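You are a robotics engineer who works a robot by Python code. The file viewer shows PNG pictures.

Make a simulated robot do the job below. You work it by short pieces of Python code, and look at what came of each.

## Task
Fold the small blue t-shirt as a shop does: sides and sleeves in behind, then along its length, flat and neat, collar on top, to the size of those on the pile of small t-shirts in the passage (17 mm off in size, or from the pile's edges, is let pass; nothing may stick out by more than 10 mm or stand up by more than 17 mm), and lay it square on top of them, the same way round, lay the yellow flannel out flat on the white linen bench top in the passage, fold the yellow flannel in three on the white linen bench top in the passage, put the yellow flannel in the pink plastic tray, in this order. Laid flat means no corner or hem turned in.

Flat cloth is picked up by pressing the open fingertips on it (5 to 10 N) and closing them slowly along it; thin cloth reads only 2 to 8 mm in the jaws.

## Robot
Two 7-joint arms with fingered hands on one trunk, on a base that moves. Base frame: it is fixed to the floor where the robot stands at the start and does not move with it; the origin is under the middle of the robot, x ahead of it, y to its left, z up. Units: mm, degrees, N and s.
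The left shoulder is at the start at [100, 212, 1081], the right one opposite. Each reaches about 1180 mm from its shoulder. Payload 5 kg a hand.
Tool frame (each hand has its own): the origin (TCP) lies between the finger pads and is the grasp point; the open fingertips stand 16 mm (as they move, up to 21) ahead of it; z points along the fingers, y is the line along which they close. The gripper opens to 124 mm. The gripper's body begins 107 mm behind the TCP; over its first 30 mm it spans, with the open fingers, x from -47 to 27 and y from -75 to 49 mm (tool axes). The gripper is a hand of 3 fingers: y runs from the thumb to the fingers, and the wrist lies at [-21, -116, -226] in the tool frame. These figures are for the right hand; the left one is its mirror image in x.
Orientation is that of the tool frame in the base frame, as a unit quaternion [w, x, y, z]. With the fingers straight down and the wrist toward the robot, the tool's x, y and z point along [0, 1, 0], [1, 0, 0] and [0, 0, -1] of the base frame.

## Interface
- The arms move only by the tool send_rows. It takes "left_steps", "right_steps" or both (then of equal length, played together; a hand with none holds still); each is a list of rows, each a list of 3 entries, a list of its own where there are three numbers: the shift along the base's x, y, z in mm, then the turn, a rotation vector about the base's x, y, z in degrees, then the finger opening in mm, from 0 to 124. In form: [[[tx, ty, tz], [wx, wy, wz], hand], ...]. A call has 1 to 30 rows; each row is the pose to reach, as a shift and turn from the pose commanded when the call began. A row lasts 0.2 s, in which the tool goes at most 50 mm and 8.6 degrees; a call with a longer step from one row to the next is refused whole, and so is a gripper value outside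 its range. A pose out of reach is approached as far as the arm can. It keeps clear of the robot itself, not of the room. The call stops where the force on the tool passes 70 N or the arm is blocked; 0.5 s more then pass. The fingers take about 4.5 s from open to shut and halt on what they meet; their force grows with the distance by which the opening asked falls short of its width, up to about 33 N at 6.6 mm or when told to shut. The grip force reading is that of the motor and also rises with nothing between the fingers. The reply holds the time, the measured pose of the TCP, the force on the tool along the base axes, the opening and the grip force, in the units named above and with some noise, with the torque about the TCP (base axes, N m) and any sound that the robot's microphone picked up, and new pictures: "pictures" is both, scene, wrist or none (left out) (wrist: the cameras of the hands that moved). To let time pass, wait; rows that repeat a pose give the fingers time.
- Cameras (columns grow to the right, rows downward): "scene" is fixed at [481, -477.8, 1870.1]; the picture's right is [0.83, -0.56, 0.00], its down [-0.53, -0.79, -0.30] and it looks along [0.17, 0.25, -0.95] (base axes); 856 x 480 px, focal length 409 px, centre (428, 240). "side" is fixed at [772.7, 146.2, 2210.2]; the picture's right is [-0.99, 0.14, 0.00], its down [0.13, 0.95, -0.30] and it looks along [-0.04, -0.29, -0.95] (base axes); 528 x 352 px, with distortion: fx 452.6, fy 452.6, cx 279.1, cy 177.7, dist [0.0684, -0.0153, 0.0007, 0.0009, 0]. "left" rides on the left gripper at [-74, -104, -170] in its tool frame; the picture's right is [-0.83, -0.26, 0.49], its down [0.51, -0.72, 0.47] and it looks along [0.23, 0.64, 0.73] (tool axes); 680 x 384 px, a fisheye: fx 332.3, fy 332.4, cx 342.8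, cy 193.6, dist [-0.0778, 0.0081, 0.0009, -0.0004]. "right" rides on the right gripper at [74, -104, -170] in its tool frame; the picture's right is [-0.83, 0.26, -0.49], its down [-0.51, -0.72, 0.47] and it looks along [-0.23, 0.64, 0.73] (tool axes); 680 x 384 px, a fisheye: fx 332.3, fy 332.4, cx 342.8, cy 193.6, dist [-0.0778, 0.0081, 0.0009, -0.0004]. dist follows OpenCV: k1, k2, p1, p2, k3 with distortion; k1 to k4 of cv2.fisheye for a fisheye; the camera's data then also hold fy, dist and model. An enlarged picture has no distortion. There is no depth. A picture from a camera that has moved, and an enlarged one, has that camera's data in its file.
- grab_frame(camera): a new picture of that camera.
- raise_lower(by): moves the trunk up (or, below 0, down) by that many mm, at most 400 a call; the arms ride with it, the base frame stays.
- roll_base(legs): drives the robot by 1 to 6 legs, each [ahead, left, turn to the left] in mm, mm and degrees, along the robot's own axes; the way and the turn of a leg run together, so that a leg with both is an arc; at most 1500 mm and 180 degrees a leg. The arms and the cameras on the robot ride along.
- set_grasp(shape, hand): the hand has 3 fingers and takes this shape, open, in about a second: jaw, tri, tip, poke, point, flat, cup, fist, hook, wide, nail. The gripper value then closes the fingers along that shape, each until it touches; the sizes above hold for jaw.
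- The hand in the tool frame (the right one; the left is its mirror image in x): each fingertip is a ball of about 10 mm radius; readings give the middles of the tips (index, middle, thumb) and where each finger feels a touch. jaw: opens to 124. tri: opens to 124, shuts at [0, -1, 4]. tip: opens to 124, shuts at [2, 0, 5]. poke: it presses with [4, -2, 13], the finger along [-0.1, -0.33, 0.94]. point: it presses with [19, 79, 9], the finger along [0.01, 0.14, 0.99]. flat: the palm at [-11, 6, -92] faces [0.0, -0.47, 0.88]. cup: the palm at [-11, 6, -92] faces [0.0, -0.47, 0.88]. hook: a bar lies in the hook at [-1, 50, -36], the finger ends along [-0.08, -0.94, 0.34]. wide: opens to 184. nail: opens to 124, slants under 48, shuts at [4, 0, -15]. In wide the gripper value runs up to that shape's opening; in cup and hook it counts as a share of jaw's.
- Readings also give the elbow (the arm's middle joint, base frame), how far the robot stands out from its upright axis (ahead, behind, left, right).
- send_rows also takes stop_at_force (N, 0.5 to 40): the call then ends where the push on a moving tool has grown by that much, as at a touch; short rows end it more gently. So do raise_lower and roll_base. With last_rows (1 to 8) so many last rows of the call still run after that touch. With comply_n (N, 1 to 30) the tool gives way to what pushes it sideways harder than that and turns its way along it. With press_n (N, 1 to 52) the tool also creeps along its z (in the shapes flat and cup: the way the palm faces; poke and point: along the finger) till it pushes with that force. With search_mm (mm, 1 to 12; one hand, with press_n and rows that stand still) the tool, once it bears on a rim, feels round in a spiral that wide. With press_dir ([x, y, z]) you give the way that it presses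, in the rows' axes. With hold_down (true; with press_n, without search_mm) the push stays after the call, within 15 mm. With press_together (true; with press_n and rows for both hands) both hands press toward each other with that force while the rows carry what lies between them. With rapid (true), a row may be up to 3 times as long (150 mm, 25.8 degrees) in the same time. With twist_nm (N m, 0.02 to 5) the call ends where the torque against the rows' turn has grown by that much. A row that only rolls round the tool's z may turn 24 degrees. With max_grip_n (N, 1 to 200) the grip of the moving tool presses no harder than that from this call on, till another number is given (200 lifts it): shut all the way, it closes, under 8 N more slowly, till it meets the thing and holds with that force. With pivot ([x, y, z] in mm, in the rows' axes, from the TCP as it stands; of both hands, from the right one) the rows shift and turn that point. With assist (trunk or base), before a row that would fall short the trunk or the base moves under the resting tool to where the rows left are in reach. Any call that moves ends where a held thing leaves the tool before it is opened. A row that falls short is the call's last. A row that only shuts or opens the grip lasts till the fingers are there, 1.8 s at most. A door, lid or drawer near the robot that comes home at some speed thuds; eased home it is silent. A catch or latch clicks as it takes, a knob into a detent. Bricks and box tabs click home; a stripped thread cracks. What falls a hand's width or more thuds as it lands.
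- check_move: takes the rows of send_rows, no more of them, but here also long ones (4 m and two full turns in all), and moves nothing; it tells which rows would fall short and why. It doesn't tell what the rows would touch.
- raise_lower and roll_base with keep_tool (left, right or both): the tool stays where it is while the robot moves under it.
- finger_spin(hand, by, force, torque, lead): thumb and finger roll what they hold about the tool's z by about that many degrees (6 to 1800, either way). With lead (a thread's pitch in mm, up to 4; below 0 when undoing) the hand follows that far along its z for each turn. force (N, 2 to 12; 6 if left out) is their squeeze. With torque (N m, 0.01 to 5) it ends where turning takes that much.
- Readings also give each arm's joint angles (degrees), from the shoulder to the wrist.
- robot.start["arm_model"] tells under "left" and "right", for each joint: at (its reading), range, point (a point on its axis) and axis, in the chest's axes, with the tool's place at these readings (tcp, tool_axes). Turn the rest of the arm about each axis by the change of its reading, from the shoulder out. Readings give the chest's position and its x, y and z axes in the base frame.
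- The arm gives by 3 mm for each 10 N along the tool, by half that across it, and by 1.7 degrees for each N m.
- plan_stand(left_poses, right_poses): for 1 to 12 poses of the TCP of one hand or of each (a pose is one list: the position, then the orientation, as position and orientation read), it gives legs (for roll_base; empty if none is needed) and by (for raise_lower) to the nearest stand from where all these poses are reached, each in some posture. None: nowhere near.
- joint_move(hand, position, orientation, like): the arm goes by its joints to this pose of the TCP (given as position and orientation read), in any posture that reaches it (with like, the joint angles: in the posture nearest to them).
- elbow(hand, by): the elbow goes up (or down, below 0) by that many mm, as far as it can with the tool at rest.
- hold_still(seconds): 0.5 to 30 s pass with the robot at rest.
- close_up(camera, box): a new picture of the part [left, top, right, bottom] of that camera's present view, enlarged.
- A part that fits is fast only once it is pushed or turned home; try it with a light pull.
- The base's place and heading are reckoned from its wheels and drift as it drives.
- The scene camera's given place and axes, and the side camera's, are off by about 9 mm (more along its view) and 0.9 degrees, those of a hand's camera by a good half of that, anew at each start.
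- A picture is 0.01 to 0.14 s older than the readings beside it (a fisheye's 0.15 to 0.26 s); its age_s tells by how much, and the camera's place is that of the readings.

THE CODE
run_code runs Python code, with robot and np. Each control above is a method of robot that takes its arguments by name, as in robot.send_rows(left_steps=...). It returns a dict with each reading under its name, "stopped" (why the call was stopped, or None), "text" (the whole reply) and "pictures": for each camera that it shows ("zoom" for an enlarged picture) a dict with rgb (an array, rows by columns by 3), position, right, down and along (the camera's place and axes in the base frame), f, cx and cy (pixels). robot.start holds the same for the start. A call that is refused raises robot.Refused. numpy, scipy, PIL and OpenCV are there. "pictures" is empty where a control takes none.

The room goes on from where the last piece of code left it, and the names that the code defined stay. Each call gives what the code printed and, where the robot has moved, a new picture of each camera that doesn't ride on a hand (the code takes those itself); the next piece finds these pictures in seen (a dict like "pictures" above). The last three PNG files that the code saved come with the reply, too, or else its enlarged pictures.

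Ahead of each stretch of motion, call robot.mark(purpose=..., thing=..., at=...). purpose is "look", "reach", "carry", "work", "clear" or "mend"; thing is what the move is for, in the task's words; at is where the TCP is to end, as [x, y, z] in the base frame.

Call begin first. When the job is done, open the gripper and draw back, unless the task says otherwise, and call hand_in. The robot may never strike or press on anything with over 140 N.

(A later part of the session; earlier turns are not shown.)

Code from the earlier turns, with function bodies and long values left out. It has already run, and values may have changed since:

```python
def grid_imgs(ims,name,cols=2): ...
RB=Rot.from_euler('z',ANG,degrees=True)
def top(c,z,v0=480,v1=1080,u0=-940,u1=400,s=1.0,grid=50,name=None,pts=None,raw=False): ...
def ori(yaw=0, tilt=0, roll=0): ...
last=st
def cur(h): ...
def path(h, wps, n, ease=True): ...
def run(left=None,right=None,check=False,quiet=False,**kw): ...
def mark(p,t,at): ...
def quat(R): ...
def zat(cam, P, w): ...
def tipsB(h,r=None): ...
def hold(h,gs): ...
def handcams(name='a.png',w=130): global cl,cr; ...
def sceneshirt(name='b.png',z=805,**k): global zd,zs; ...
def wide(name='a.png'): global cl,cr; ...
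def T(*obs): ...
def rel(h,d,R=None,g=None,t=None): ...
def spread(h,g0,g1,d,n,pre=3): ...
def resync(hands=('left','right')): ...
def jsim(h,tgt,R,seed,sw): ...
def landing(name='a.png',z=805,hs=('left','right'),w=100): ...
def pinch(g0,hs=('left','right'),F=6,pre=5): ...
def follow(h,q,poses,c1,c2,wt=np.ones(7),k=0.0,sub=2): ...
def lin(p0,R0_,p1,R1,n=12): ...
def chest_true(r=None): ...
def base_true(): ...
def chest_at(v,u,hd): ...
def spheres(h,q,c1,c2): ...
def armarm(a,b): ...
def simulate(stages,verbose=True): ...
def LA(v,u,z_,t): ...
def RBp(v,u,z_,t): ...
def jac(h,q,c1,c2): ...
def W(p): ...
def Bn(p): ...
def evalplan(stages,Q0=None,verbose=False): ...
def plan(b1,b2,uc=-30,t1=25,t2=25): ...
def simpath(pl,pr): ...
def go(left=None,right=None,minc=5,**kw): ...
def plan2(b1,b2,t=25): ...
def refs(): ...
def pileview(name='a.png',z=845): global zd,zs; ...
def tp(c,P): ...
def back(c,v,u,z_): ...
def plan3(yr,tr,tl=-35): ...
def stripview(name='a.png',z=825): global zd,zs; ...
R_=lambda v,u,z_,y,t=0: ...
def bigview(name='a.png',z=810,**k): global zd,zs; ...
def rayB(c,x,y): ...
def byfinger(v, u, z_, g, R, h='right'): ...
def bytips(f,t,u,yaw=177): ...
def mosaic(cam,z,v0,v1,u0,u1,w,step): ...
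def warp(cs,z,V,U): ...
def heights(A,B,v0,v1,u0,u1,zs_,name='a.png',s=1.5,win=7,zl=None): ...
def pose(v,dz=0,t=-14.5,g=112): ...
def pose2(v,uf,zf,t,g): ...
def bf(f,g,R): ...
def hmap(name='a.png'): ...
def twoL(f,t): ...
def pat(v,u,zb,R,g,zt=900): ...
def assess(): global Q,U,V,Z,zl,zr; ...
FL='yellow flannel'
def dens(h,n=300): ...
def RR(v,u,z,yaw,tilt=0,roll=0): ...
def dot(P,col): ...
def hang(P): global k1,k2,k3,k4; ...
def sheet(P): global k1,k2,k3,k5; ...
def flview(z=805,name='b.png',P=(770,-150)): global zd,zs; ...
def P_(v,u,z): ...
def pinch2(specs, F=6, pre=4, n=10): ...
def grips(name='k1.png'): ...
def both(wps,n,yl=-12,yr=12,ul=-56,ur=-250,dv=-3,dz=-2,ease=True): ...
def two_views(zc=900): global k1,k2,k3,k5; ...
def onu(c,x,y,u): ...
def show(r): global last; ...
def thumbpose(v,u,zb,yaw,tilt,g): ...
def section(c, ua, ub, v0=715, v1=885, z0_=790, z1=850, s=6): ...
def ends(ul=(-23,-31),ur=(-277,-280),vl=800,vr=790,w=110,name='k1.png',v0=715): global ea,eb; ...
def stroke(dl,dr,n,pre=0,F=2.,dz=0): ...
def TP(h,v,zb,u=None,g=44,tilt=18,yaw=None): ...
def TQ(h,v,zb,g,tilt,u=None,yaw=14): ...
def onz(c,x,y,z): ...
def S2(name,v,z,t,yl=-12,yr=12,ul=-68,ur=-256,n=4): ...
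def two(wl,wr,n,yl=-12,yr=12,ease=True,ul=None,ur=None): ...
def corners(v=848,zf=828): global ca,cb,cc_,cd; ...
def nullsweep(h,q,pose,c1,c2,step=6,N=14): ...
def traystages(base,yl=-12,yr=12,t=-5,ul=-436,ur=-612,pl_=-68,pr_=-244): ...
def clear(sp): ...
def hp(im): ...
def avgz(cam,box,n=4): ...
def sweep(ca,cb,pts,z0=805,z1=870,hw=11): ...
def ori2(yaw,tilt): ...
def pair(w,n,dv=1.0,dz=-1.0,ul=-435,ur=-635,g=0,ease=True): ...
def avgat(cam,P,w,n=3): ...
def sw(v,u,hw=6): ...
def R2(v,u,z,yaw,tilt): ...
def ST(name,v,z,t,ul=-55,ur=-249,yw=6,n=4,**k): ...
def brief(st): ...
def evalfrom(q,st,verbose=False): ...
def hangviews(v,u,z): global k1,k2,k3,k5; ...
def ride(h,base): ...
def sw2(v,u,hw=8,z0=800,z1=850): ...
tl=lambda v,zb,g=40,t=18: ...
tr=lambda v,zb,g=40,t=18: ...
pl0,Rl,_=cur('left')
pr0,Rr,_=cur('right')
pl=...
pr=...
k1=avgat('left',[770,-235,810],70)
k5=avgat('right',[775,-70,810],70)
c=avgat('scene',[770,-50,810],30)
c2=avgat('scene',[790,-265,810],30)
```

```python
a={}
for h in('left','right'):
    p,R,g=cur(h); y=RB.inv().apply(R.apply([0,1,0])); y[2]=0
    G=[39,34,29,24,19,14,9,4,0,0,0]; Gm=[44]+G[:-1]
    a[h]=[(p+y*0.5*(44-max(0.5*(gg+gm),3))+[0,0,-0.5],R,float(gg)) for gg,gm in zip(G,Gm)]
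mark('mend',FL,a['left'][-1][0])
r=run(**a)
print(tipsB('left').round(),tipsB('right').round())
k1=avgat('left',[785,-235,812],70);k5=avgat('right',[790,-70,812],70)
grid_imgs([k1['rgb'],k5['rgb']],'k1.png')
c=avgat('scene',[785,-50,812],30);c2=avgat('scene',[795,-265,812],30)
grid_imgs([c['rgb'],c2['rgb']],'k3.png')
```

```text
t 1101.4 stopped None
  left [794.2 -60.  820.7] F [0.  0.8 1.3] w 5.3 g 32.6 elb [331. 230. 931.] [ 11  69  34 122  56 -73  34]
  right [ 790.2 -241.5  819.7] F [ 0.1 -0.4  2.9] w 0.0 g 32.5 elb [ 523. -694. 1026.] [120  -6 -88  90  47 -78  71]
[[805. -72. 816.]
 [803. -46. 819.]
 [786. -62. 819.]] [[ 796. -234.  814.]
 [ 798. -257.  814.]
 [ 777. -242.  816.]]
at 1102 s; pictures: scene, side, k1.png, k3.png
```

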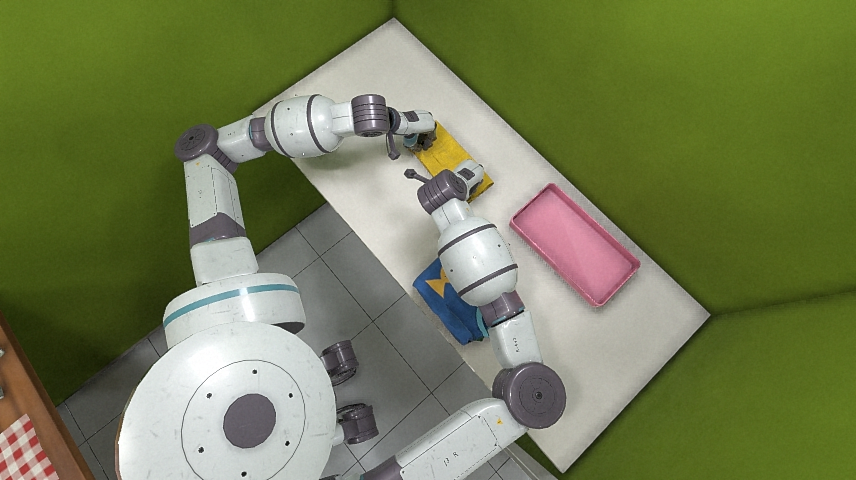

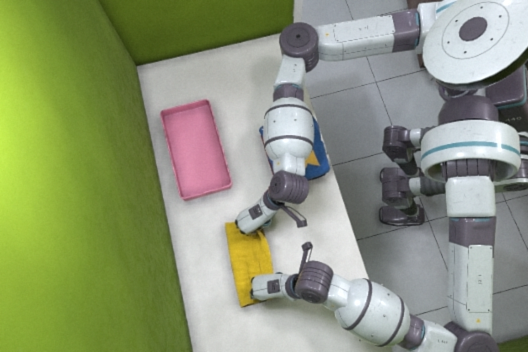

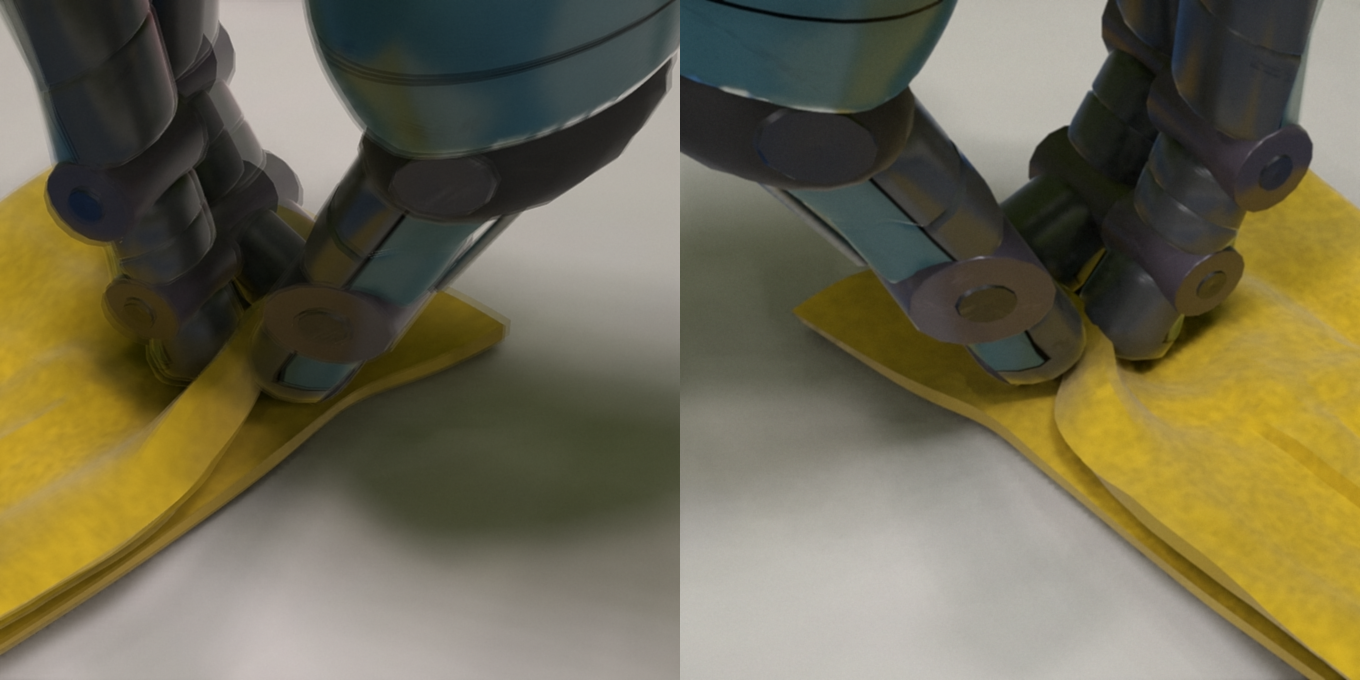

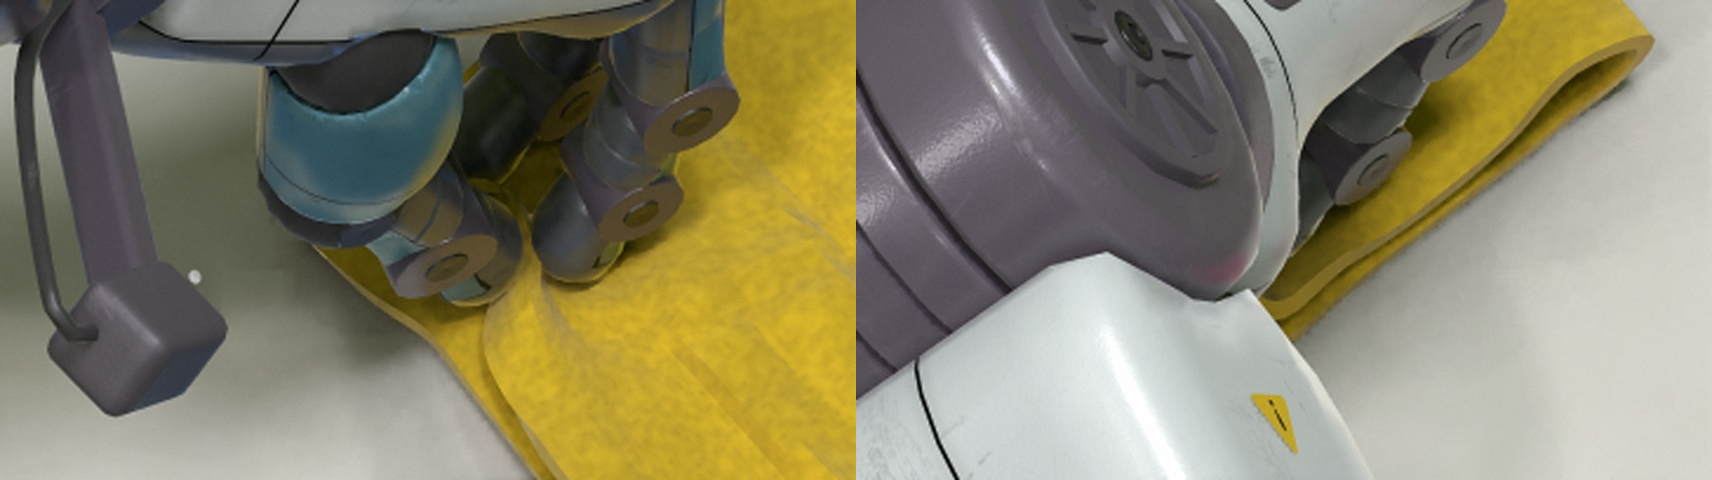

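```python
pl0,Rl,_=cur('left');pr0,Rr,_=cur('right')
pl=path('left',[(pl0+[3,0,25],Rl,0,1),([812,-59,885],ori(-7,0),0,2.4)],6)
pr=path('right',[(pr0+[3,0,25],Rr,0,1),([809,-243,884],ori(7,0),0,2.4)],6)
mark('mend',FL,pl[-1][0])
r=go(left=pl,right=pr,minc=15)
k1=zat('left',[815,-215,850],100);k5=zat('right',[815,-90,850],100)
grid_imgs([k1['rgb'],k5['rgb']],'k1.png')
flview(z=808,P=(810,-150))
```

```text
sim left [ 14  76  36 119  63 -77  34] err 0 (61, 'elbow/Lwall')
sim right [123  -7 -84  86  53 -81  66] err 0 (74, 'barrel/pile')
sim arm-arm (12, 'cam/cam')
t 1103.6 stopped None
  left [811.8 -59.3 884.7] F [ 0.  -0.5 -0.3] w 0.9 g 32.8 elb [363. 233. 976.] [ 14  75  36 120  63 -77  34]
  right [ 809.4 -242.6  882.7] F [-0.4  0.5 -1.7] w 0.0 g 32.6 elb [ 527. -689. 1084.] [126  -6 -87  87  56 -78  68]
at 1104 s; pictures: scene, side, k1.png, b.png
```

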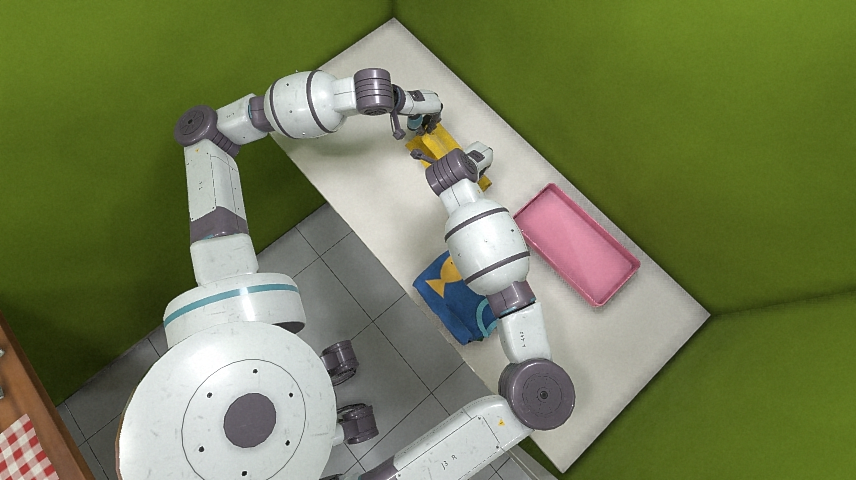

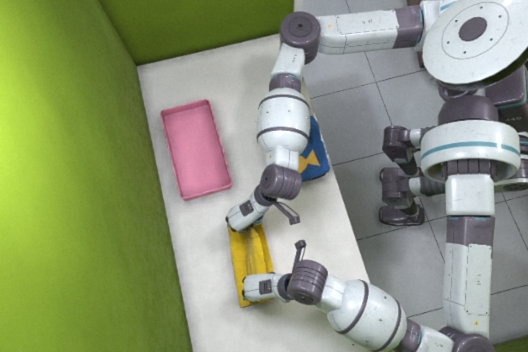

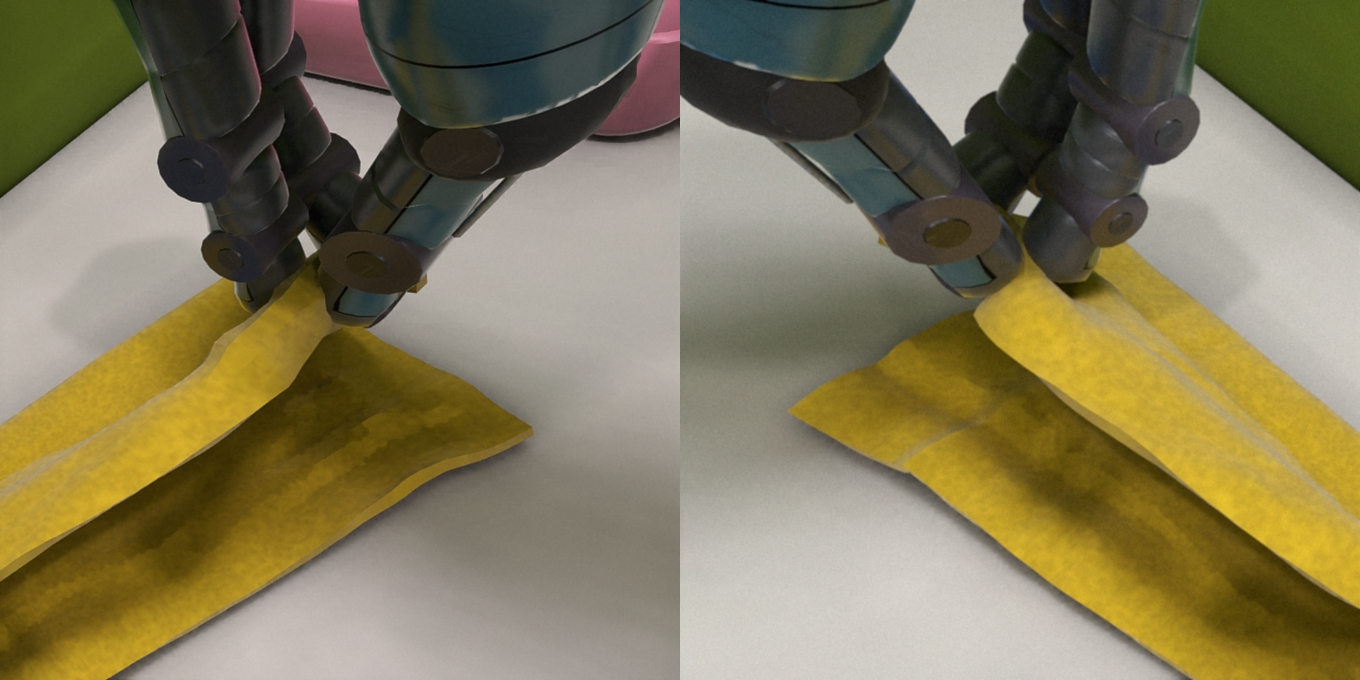

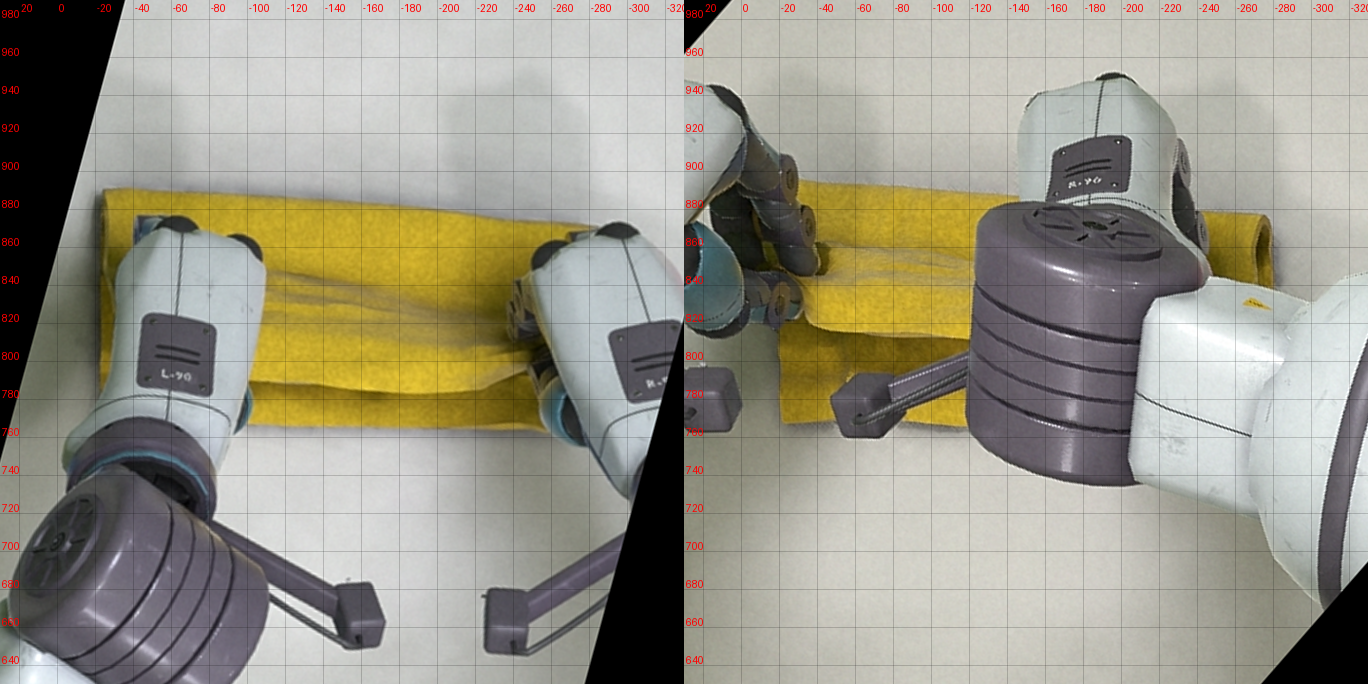

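```python
wl=[(835,960,0,1.3),(885,1035,0,2.9),(925,1046,0,3.7),(915,1030,2,4.2),(860,985,3,5.4),(790,925,3,7),(730,868,2,8.4),(690,835,1,9.5),(680,820,0,10.1)]
pl=path('left',[([v,-58,z],ori(-7,t),0,tt) for v,z,t,tt in wl],30)
pr=path('right',[([v+10*min(1,max(0,(tt-4)/5)),-243,z-(10 if 1.5<tt<6 else 5 if tt<9 else 1)],ori(7,t),0,tt) for v,z,t,tt in wl],30)
mark('mend',FL,pl[-1][0])
r=go(left=pl,right=pr,minc=15)
k1=zat('left',[760,-200,805],150);k5=zat('right',[760,-100,805],150)
grid_imgs([k1['rgb'],k5['rgb']],'k1.png')
flview(z=805,P=(790,-150))
```

```text
sim left [  7  54  46 137  55 -87  29] err 0 (61, 'barrel/bench')
sim right [123  -3 -92 105  50 -83  83] err 0 (70, 'knuck/pile')
sim arm-arm (14, 'cam/cam')
t 1110.1 stopped None
  left [680.  -58.4 820.1] F [ 0.2 -0.5  0.5] w 0.9 g 33.2 elb [244. 209. 847.] [  5  54  47 137  56 -86  29]
  right [ 689.4 -243.4  819.4] F [-0.7  0.5 -0.3] w 0.0 g 32.8 elb [ 521. -717. 1066.] [125  -3 -93 106  50 -82  84]
at 1110 s; pictures: scene, side, k1.png, b.png
```

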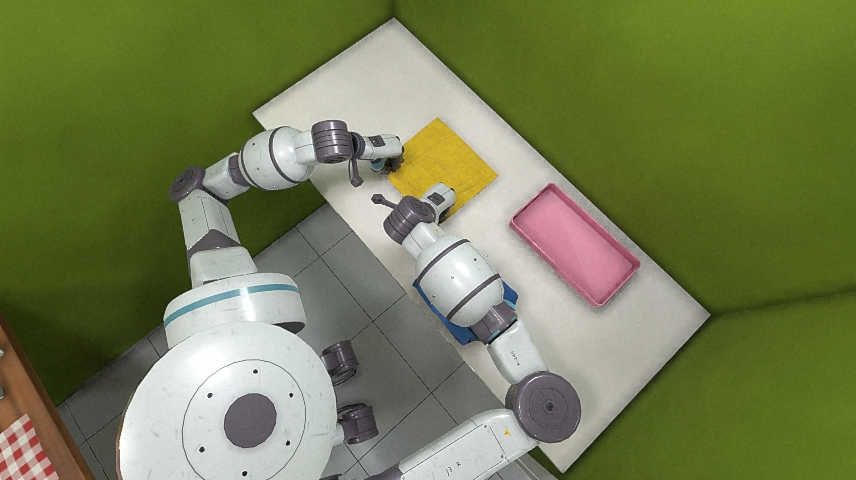

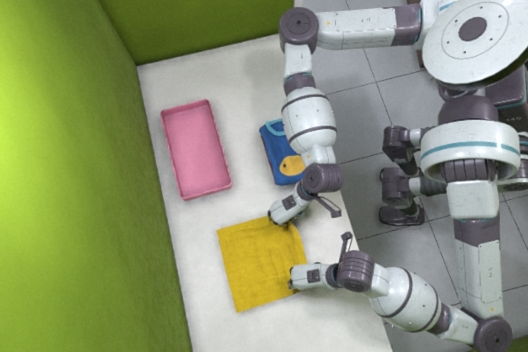

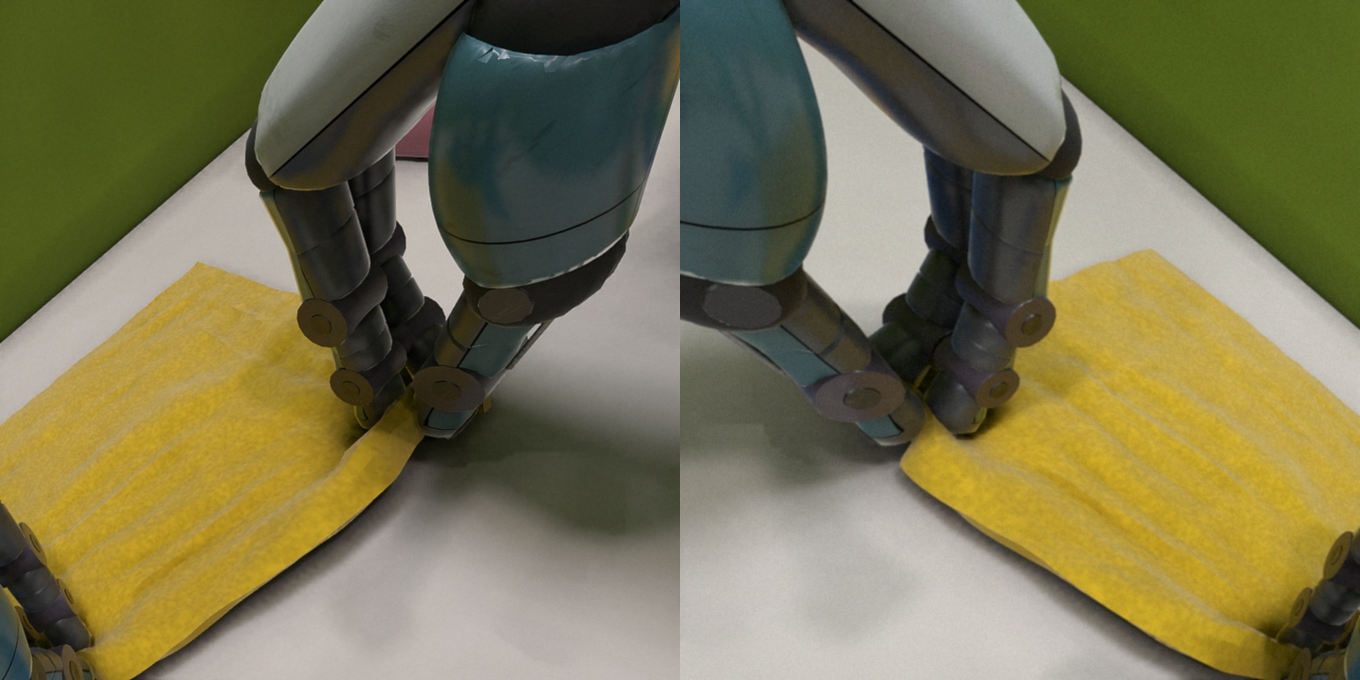

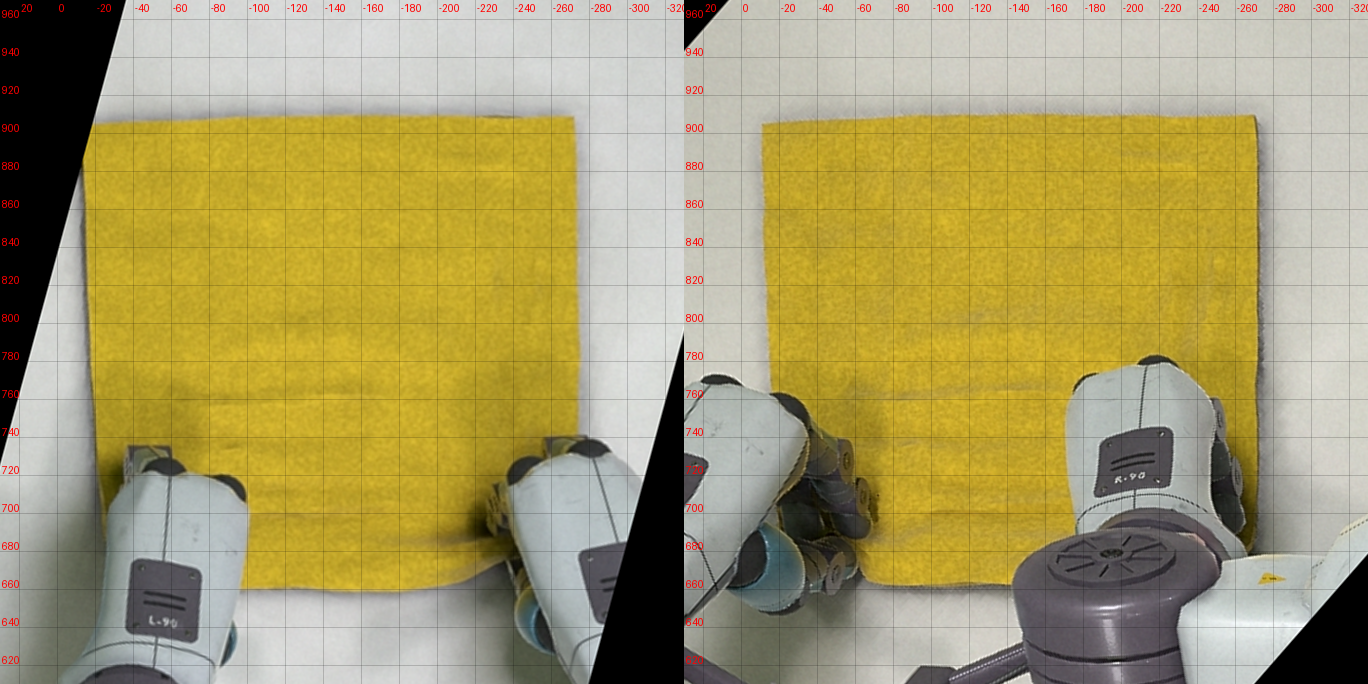

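```python
pl0,Rl,_=cur('left');pr0,Rr,_=cur('right')
G=[7,13,19,25,31,36,36];Gm=[0]+G[:-1]
a={h:[(p+np.array([-0.25*(g+gm),0,0]),R,float(g)) for g,gm in zip(G,Gm)] for h,p,R in(('left',pl0,Rl),('right',pr0,Rr))}
mark('mend',FL,[729,-50,845])
r=run(**a,quiet=True)
pl0,Rl,_=cur('left');pr0,Rr,_=cur('right')
pl=path('left',[(pl0+[-1,0,26],Rl,42,1),([700,-52,855],ori(-4,1),46,1.9),([729,-48,845],ori(-2,1.5),46,2.7)],9)
pr=path('right',[(pr0+[-1,0,26],Rr,42,1),([705,-244,853],ori(4,1),46,1.9),([731,-245,843],ori(2,1.5),46,2.7)],9)
r=go(left=pl,right=pr,minc=15)
flview(z=805,P=(780,-150))
k1=avgat('left',[670,-60,805],90);k5=avgat('right',[670,-240,805],90)
grid_imgs([top(x,805,v0=620,v1=800,u0=-300,u1=20,s=2.1,grid=20) for x in(zat('left',[700,-150,805],340),zat('right',[700,-150,805],340))],'k1.png')
```

```text
sim left [  9  60  44 132  54 -85  35] err 0 (73, 'barrel/bench')
sim right [125  -4 -91 100  50 -84  83] err 0 (72, 'knuck/pile')
sim arm-arm (9, 'cam/cam')
t 1114.2 stopped None
  left [729.2 -47.5 843.6] F [-0.2 -0.2 -0.5] w 45.0 g 0.1 elb [287. 218. 877.] [  9  60  44 132  54 -85  35]
  right [ 731.5 -245.5  841.9] F [-0.7 -0.5 -1.7] w 45.8 g 0.1 elb [ 524. -706. 1067.] [125  -4 -91 100  50 -84  83]
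at 1114 s; pictures: scene, side, b.png, k1.png
```

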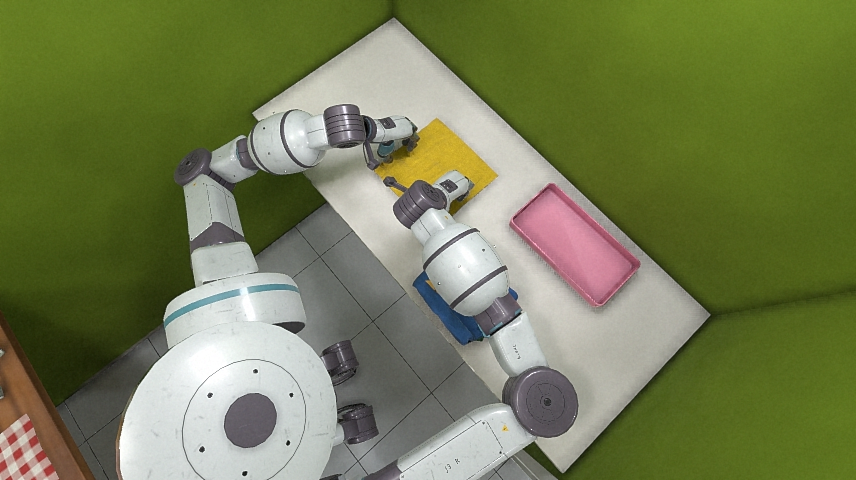

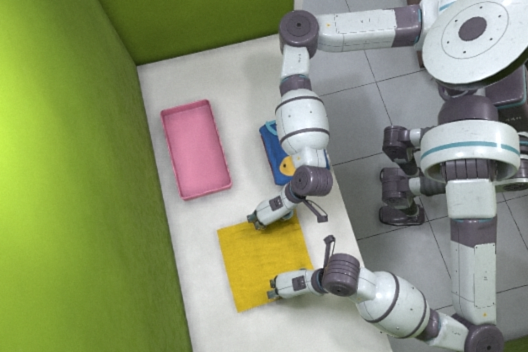

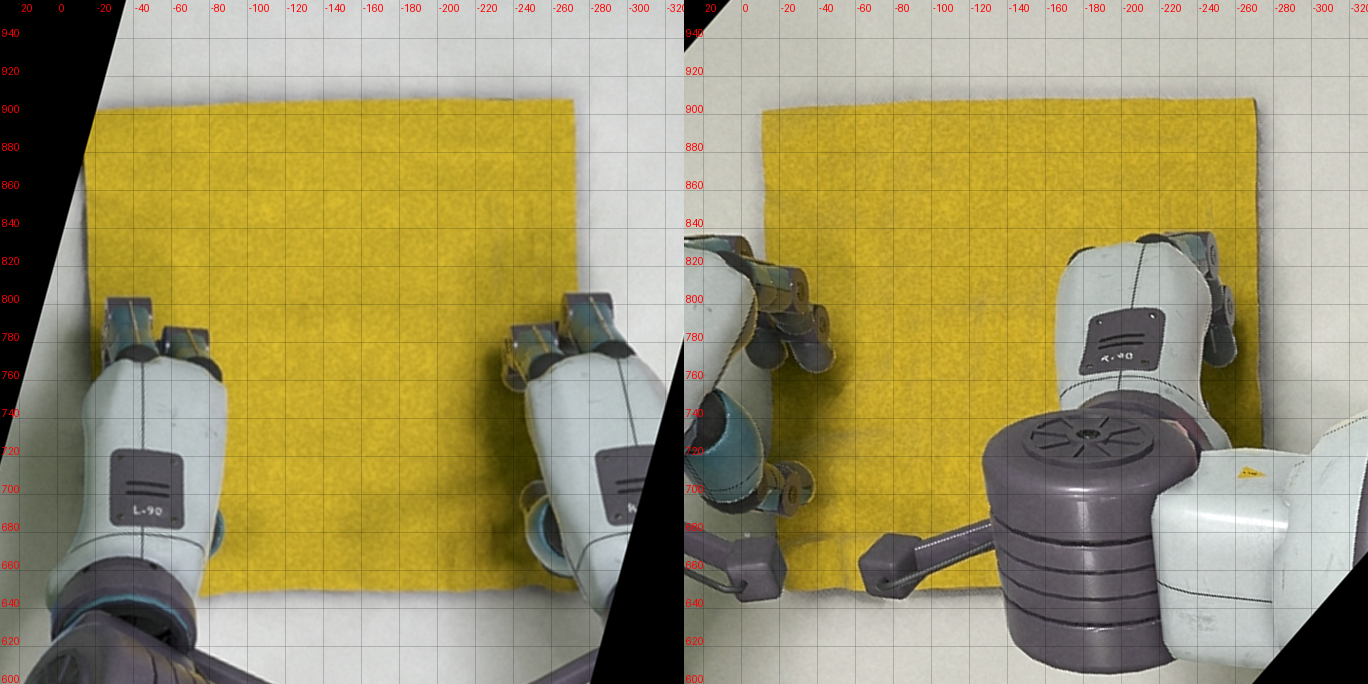

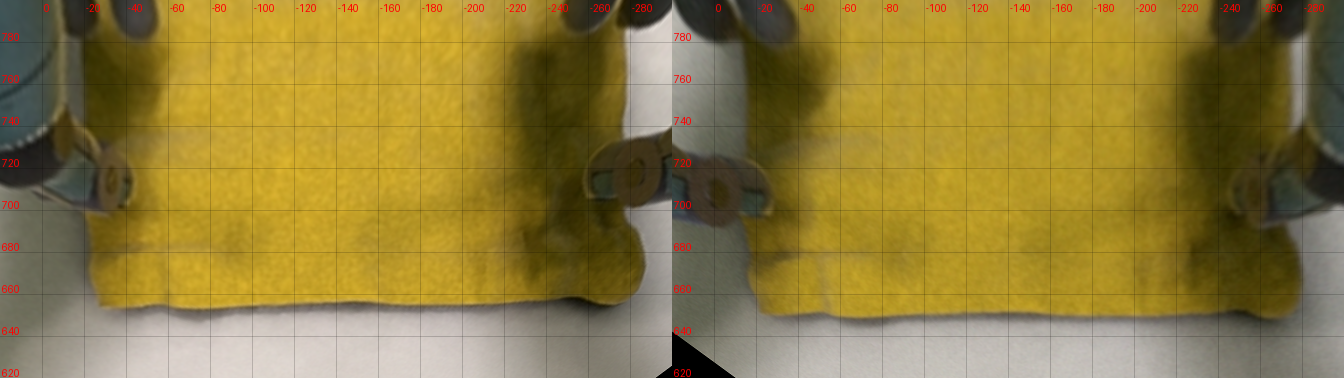

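```python
k1=avgat('left',[665,-262,805],45);k5=avgat('right',[665,-30,805],45)
k1_,k5_=k1,k5
pl=path('left',[([728.5,-48,823],ori(-1,1.5),46)],4);pr=path('right',[([731,-244.5,820],ori(2,1.5),46)],4)
mark('work',FL,[728.5,-48,818])
r=go(left=pl,right=pr,quiet=True)
r=pinch2({'left':(np.array([728.5,-48,822.]),ori(-1,1.5),46.,np.zeros(3)),'right':(np.array([731,-244.5,819.]),ori(2,1.5),46.,np.zeros(3))},F=8,pre=3,n=10)
print(tipsB('left').round(),tipsB('right').round())
k1=zat('left',[720,-225,810],100);k5=zat('right',[720,-70,810],100)
grid_imgs([k1['rgb'],k5['rgb']],'k1.png')
flview(z=805,P=(780,-150))
```

```text
sim left [  8  59  42 132  51 -84  36] err 0 (61, 'barrel/bench')
sim right [123  -4 -92 100  48 -84  84] err 0 (71, 'palm/pile')
sim arm-arm (6, 'cam/cam')
t 1121.7 stopped None
  left [727.9 -49.8 816.1] F [-0.2 -3.6  8.3] w 6.1 g 33.1 elb [275. 214. 865.] [  8  58  41 132  50 -83  36]
  right [ 730.7 -244.4  815.1] F [-1.2  0.2  9. ] w 5.3 g 32.5 elb [ 523. -706. 1046.] [122  -4 -92 100  47 -83  84]
[[738. -53. 814.]
 [737. -34. 815.]
 [726. -48. 817.]] [[ 745. -236.  811.]
 [ 744. -259.  811.]
 [ 725. -243.  812.]]
at 1122 s; pictures: scene, side, k1.png, b.png
```

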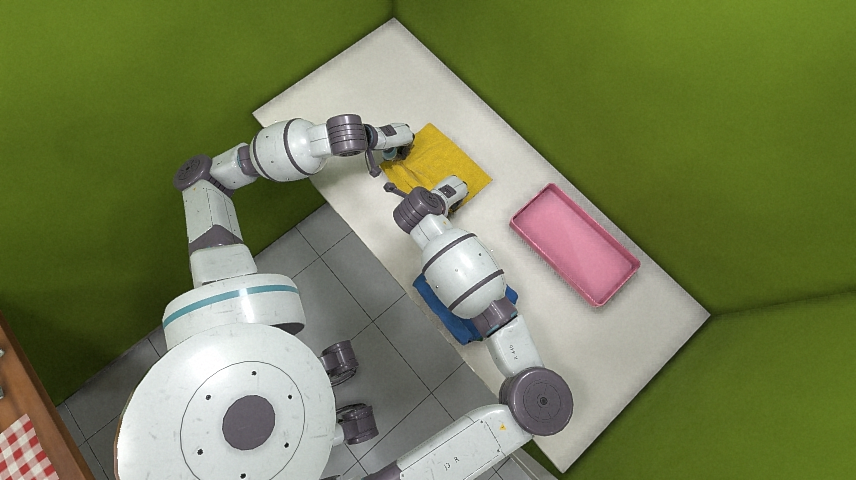

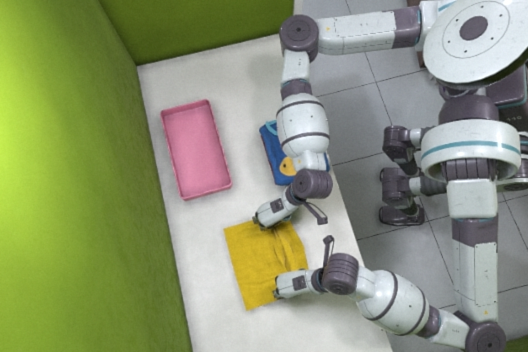

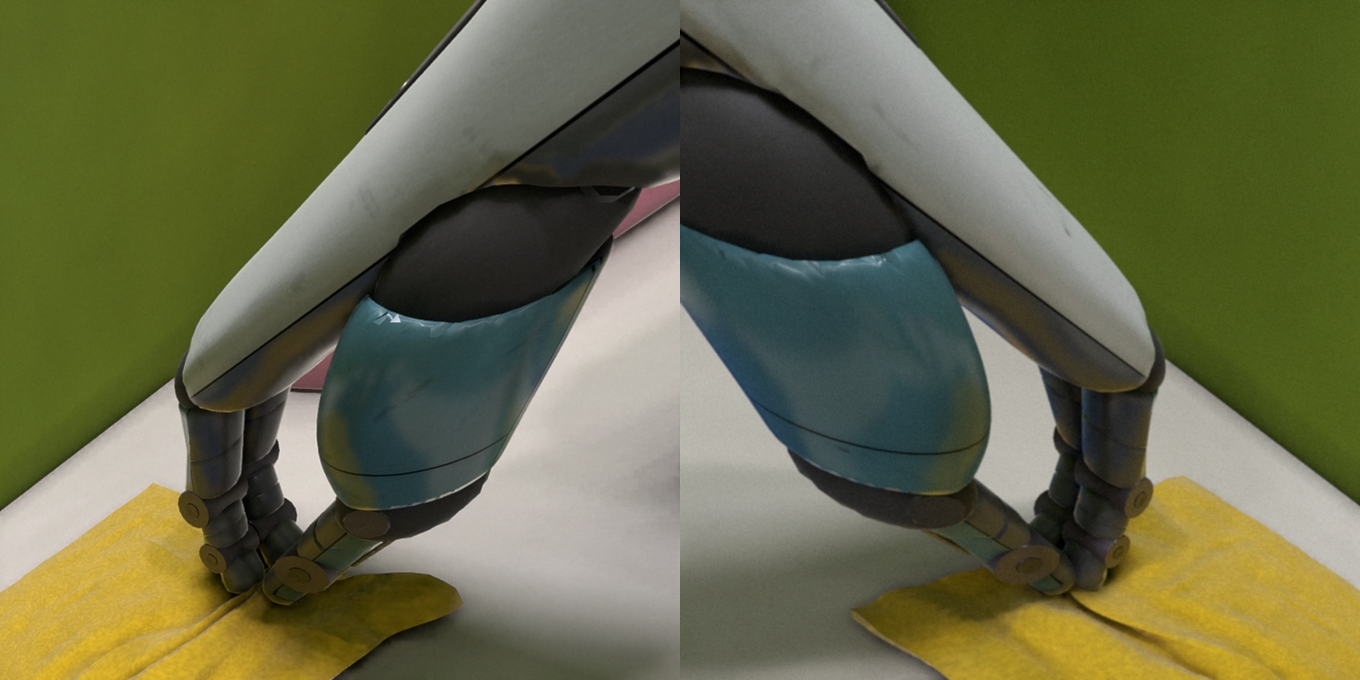

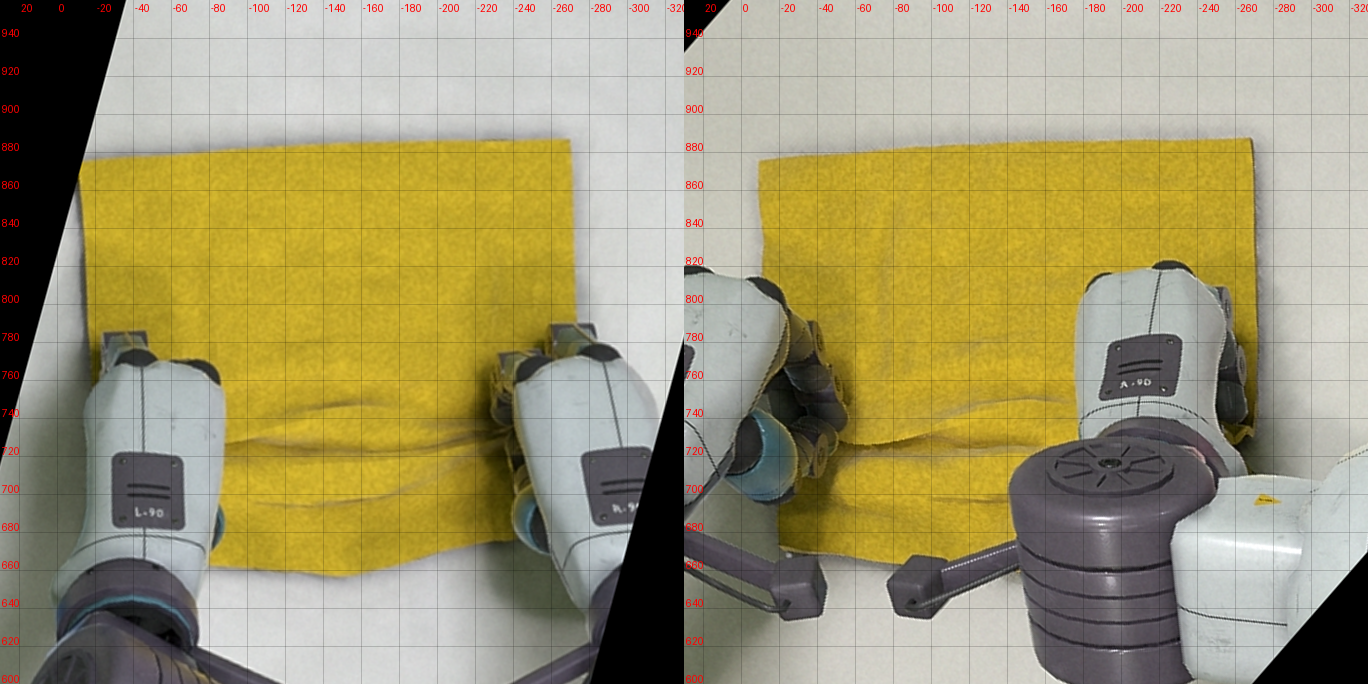

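```python
k1=avgat('left',[735,-240,815],38);k5=avgat('right',[732,-52,815],38)
c=avgat('scene',[730,-55,812],22);c2=avgat('scene',[735,-265,812],22)
grid_imgs([k1['rgb'],k5['rgb']],'k1.png');grid_imgs([c['rgb'],c2['rgb']],'k3.png')
print(last['text'][:900])
```

```text
clock: 1121.7
left_position: [734.1, 41.0, 816.1]
left_orientation: [0.012, 0.669, 0.743, 0.012]
left_contact_force: [0.3, -3.6, 8.3]
left_mean force: [0.44, -0.66, 7.26]
left_moment: [-0.08, -0.12, -0.04]
left_grip_width: 6.1
left_grip_force: 33.1
left_shape: jaw
left_fingertips: [[-2.6, 9.9, 2.6], [16.2, 8.8, 1.2], [1.8, -2.1, -0.6]]
left_joint angles: [8.2, 58.2, 40.9, 131.7, 50.1, -82.9, 35.8]
left_elbow: [252.0, 245.8, 865.0]
right_position: [761.3, -151.7, 815.1]
right_orientation: [0.01, 0.647, 0.763, 0.018]
right_contact_force: [-1.2, 0.0, 9.0]
right_mean force: [-0.71, 0.38, 7.55]
right_moment: [0.2, -0.42, -0.03]
right_grip_width: 5.3
right_grip_force: 32.5
right_shape: jaw
right_fingertips: [[7.9, 14.3, 4.9], [-15.0, 12.5, 4.0], [1.2, -6.1, 2.4]]
right_joint angles: [122.1, -4.2, -92.2, 100.0, 46.6, -83.3, 84.1]
right_elbow: [612.9, -636.1, 1046.0]
left joints allow a turn abo
at 1122 s; pictures: k1.png, k3.png
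```

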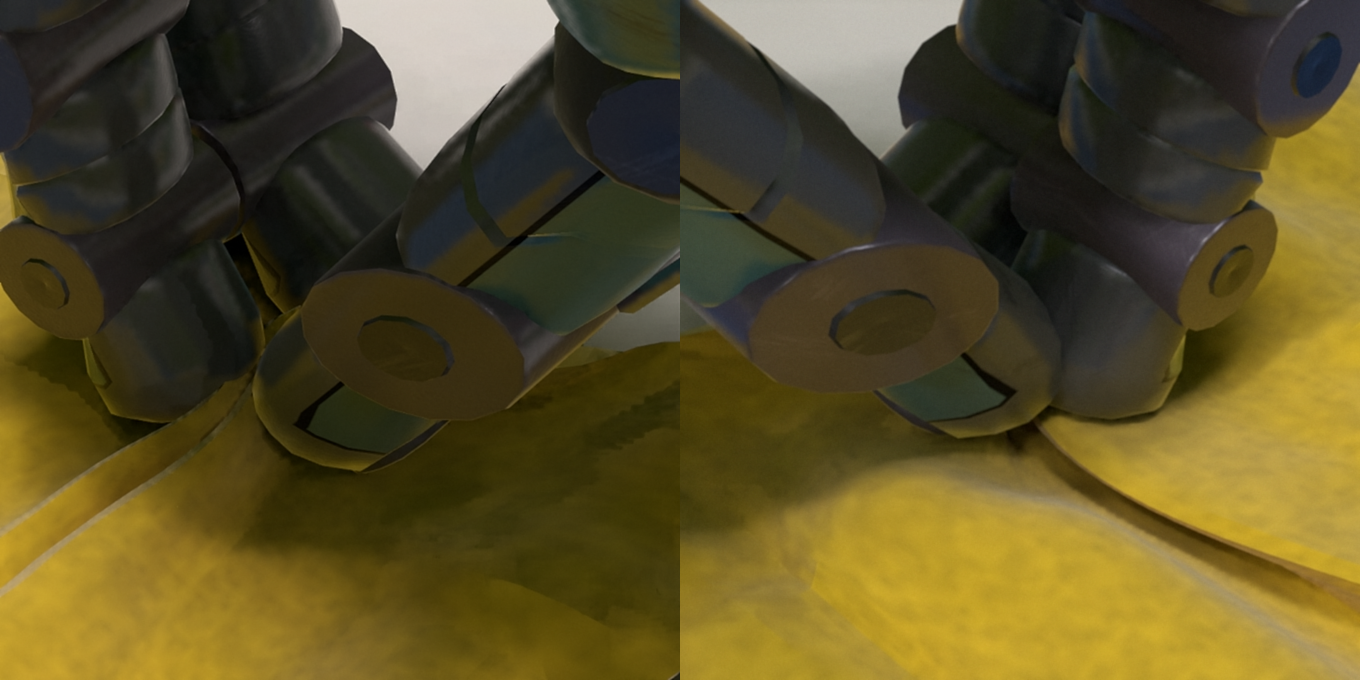

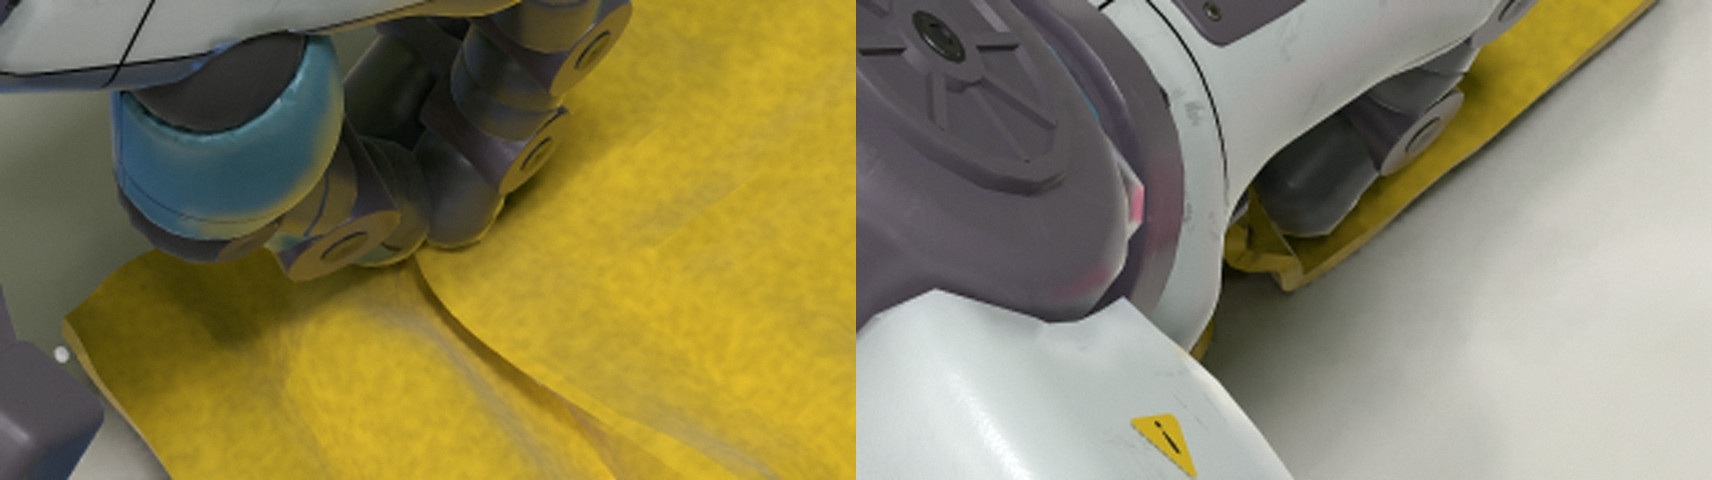

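```python
pl=path('left',[([729,-49,850],ori(-2,1),0)],4);pr=path('right',[([731.5,-244.5,849],ori(2,1),0)],4)
mark('work',FL,pl[-1][0])
r=go(left=pl,right=pr)
k1=zat('left',[735,-225,830],75);k5=zat('right',[735,-70,830],75)
grid_imgs([k1['rgb'],k5['rgb']],'k1.png')
flview(z=805,P=(780,-150))
```

```text
sim left [ 10  61  43 131  55 -86  35] err 0 (61, 'barrel/bench')
sim right [124  -5 -90  99  51 -85  82] err 0 (72, 'palm/pile')
sim arm-arm (7, 'cam/cam')
t 1123.0 stopped None
  left [729.6 -47.7 845.4] F [ 0.3 -0.6 -0.8] w 4.2 g 33.3 elb [292. 219. 881.] [ 10  61  43 131  54 -86  35]
  right [ 731.5 -244.4  843.5] F [-1.   0.3 -1.9] w 4.4 g 32.7 elb [ 525. -702. 1060.] [124  -5 -90  99  50 -86  82]
at 1123 s; pictures: scene, side, k1.png, b.png
```

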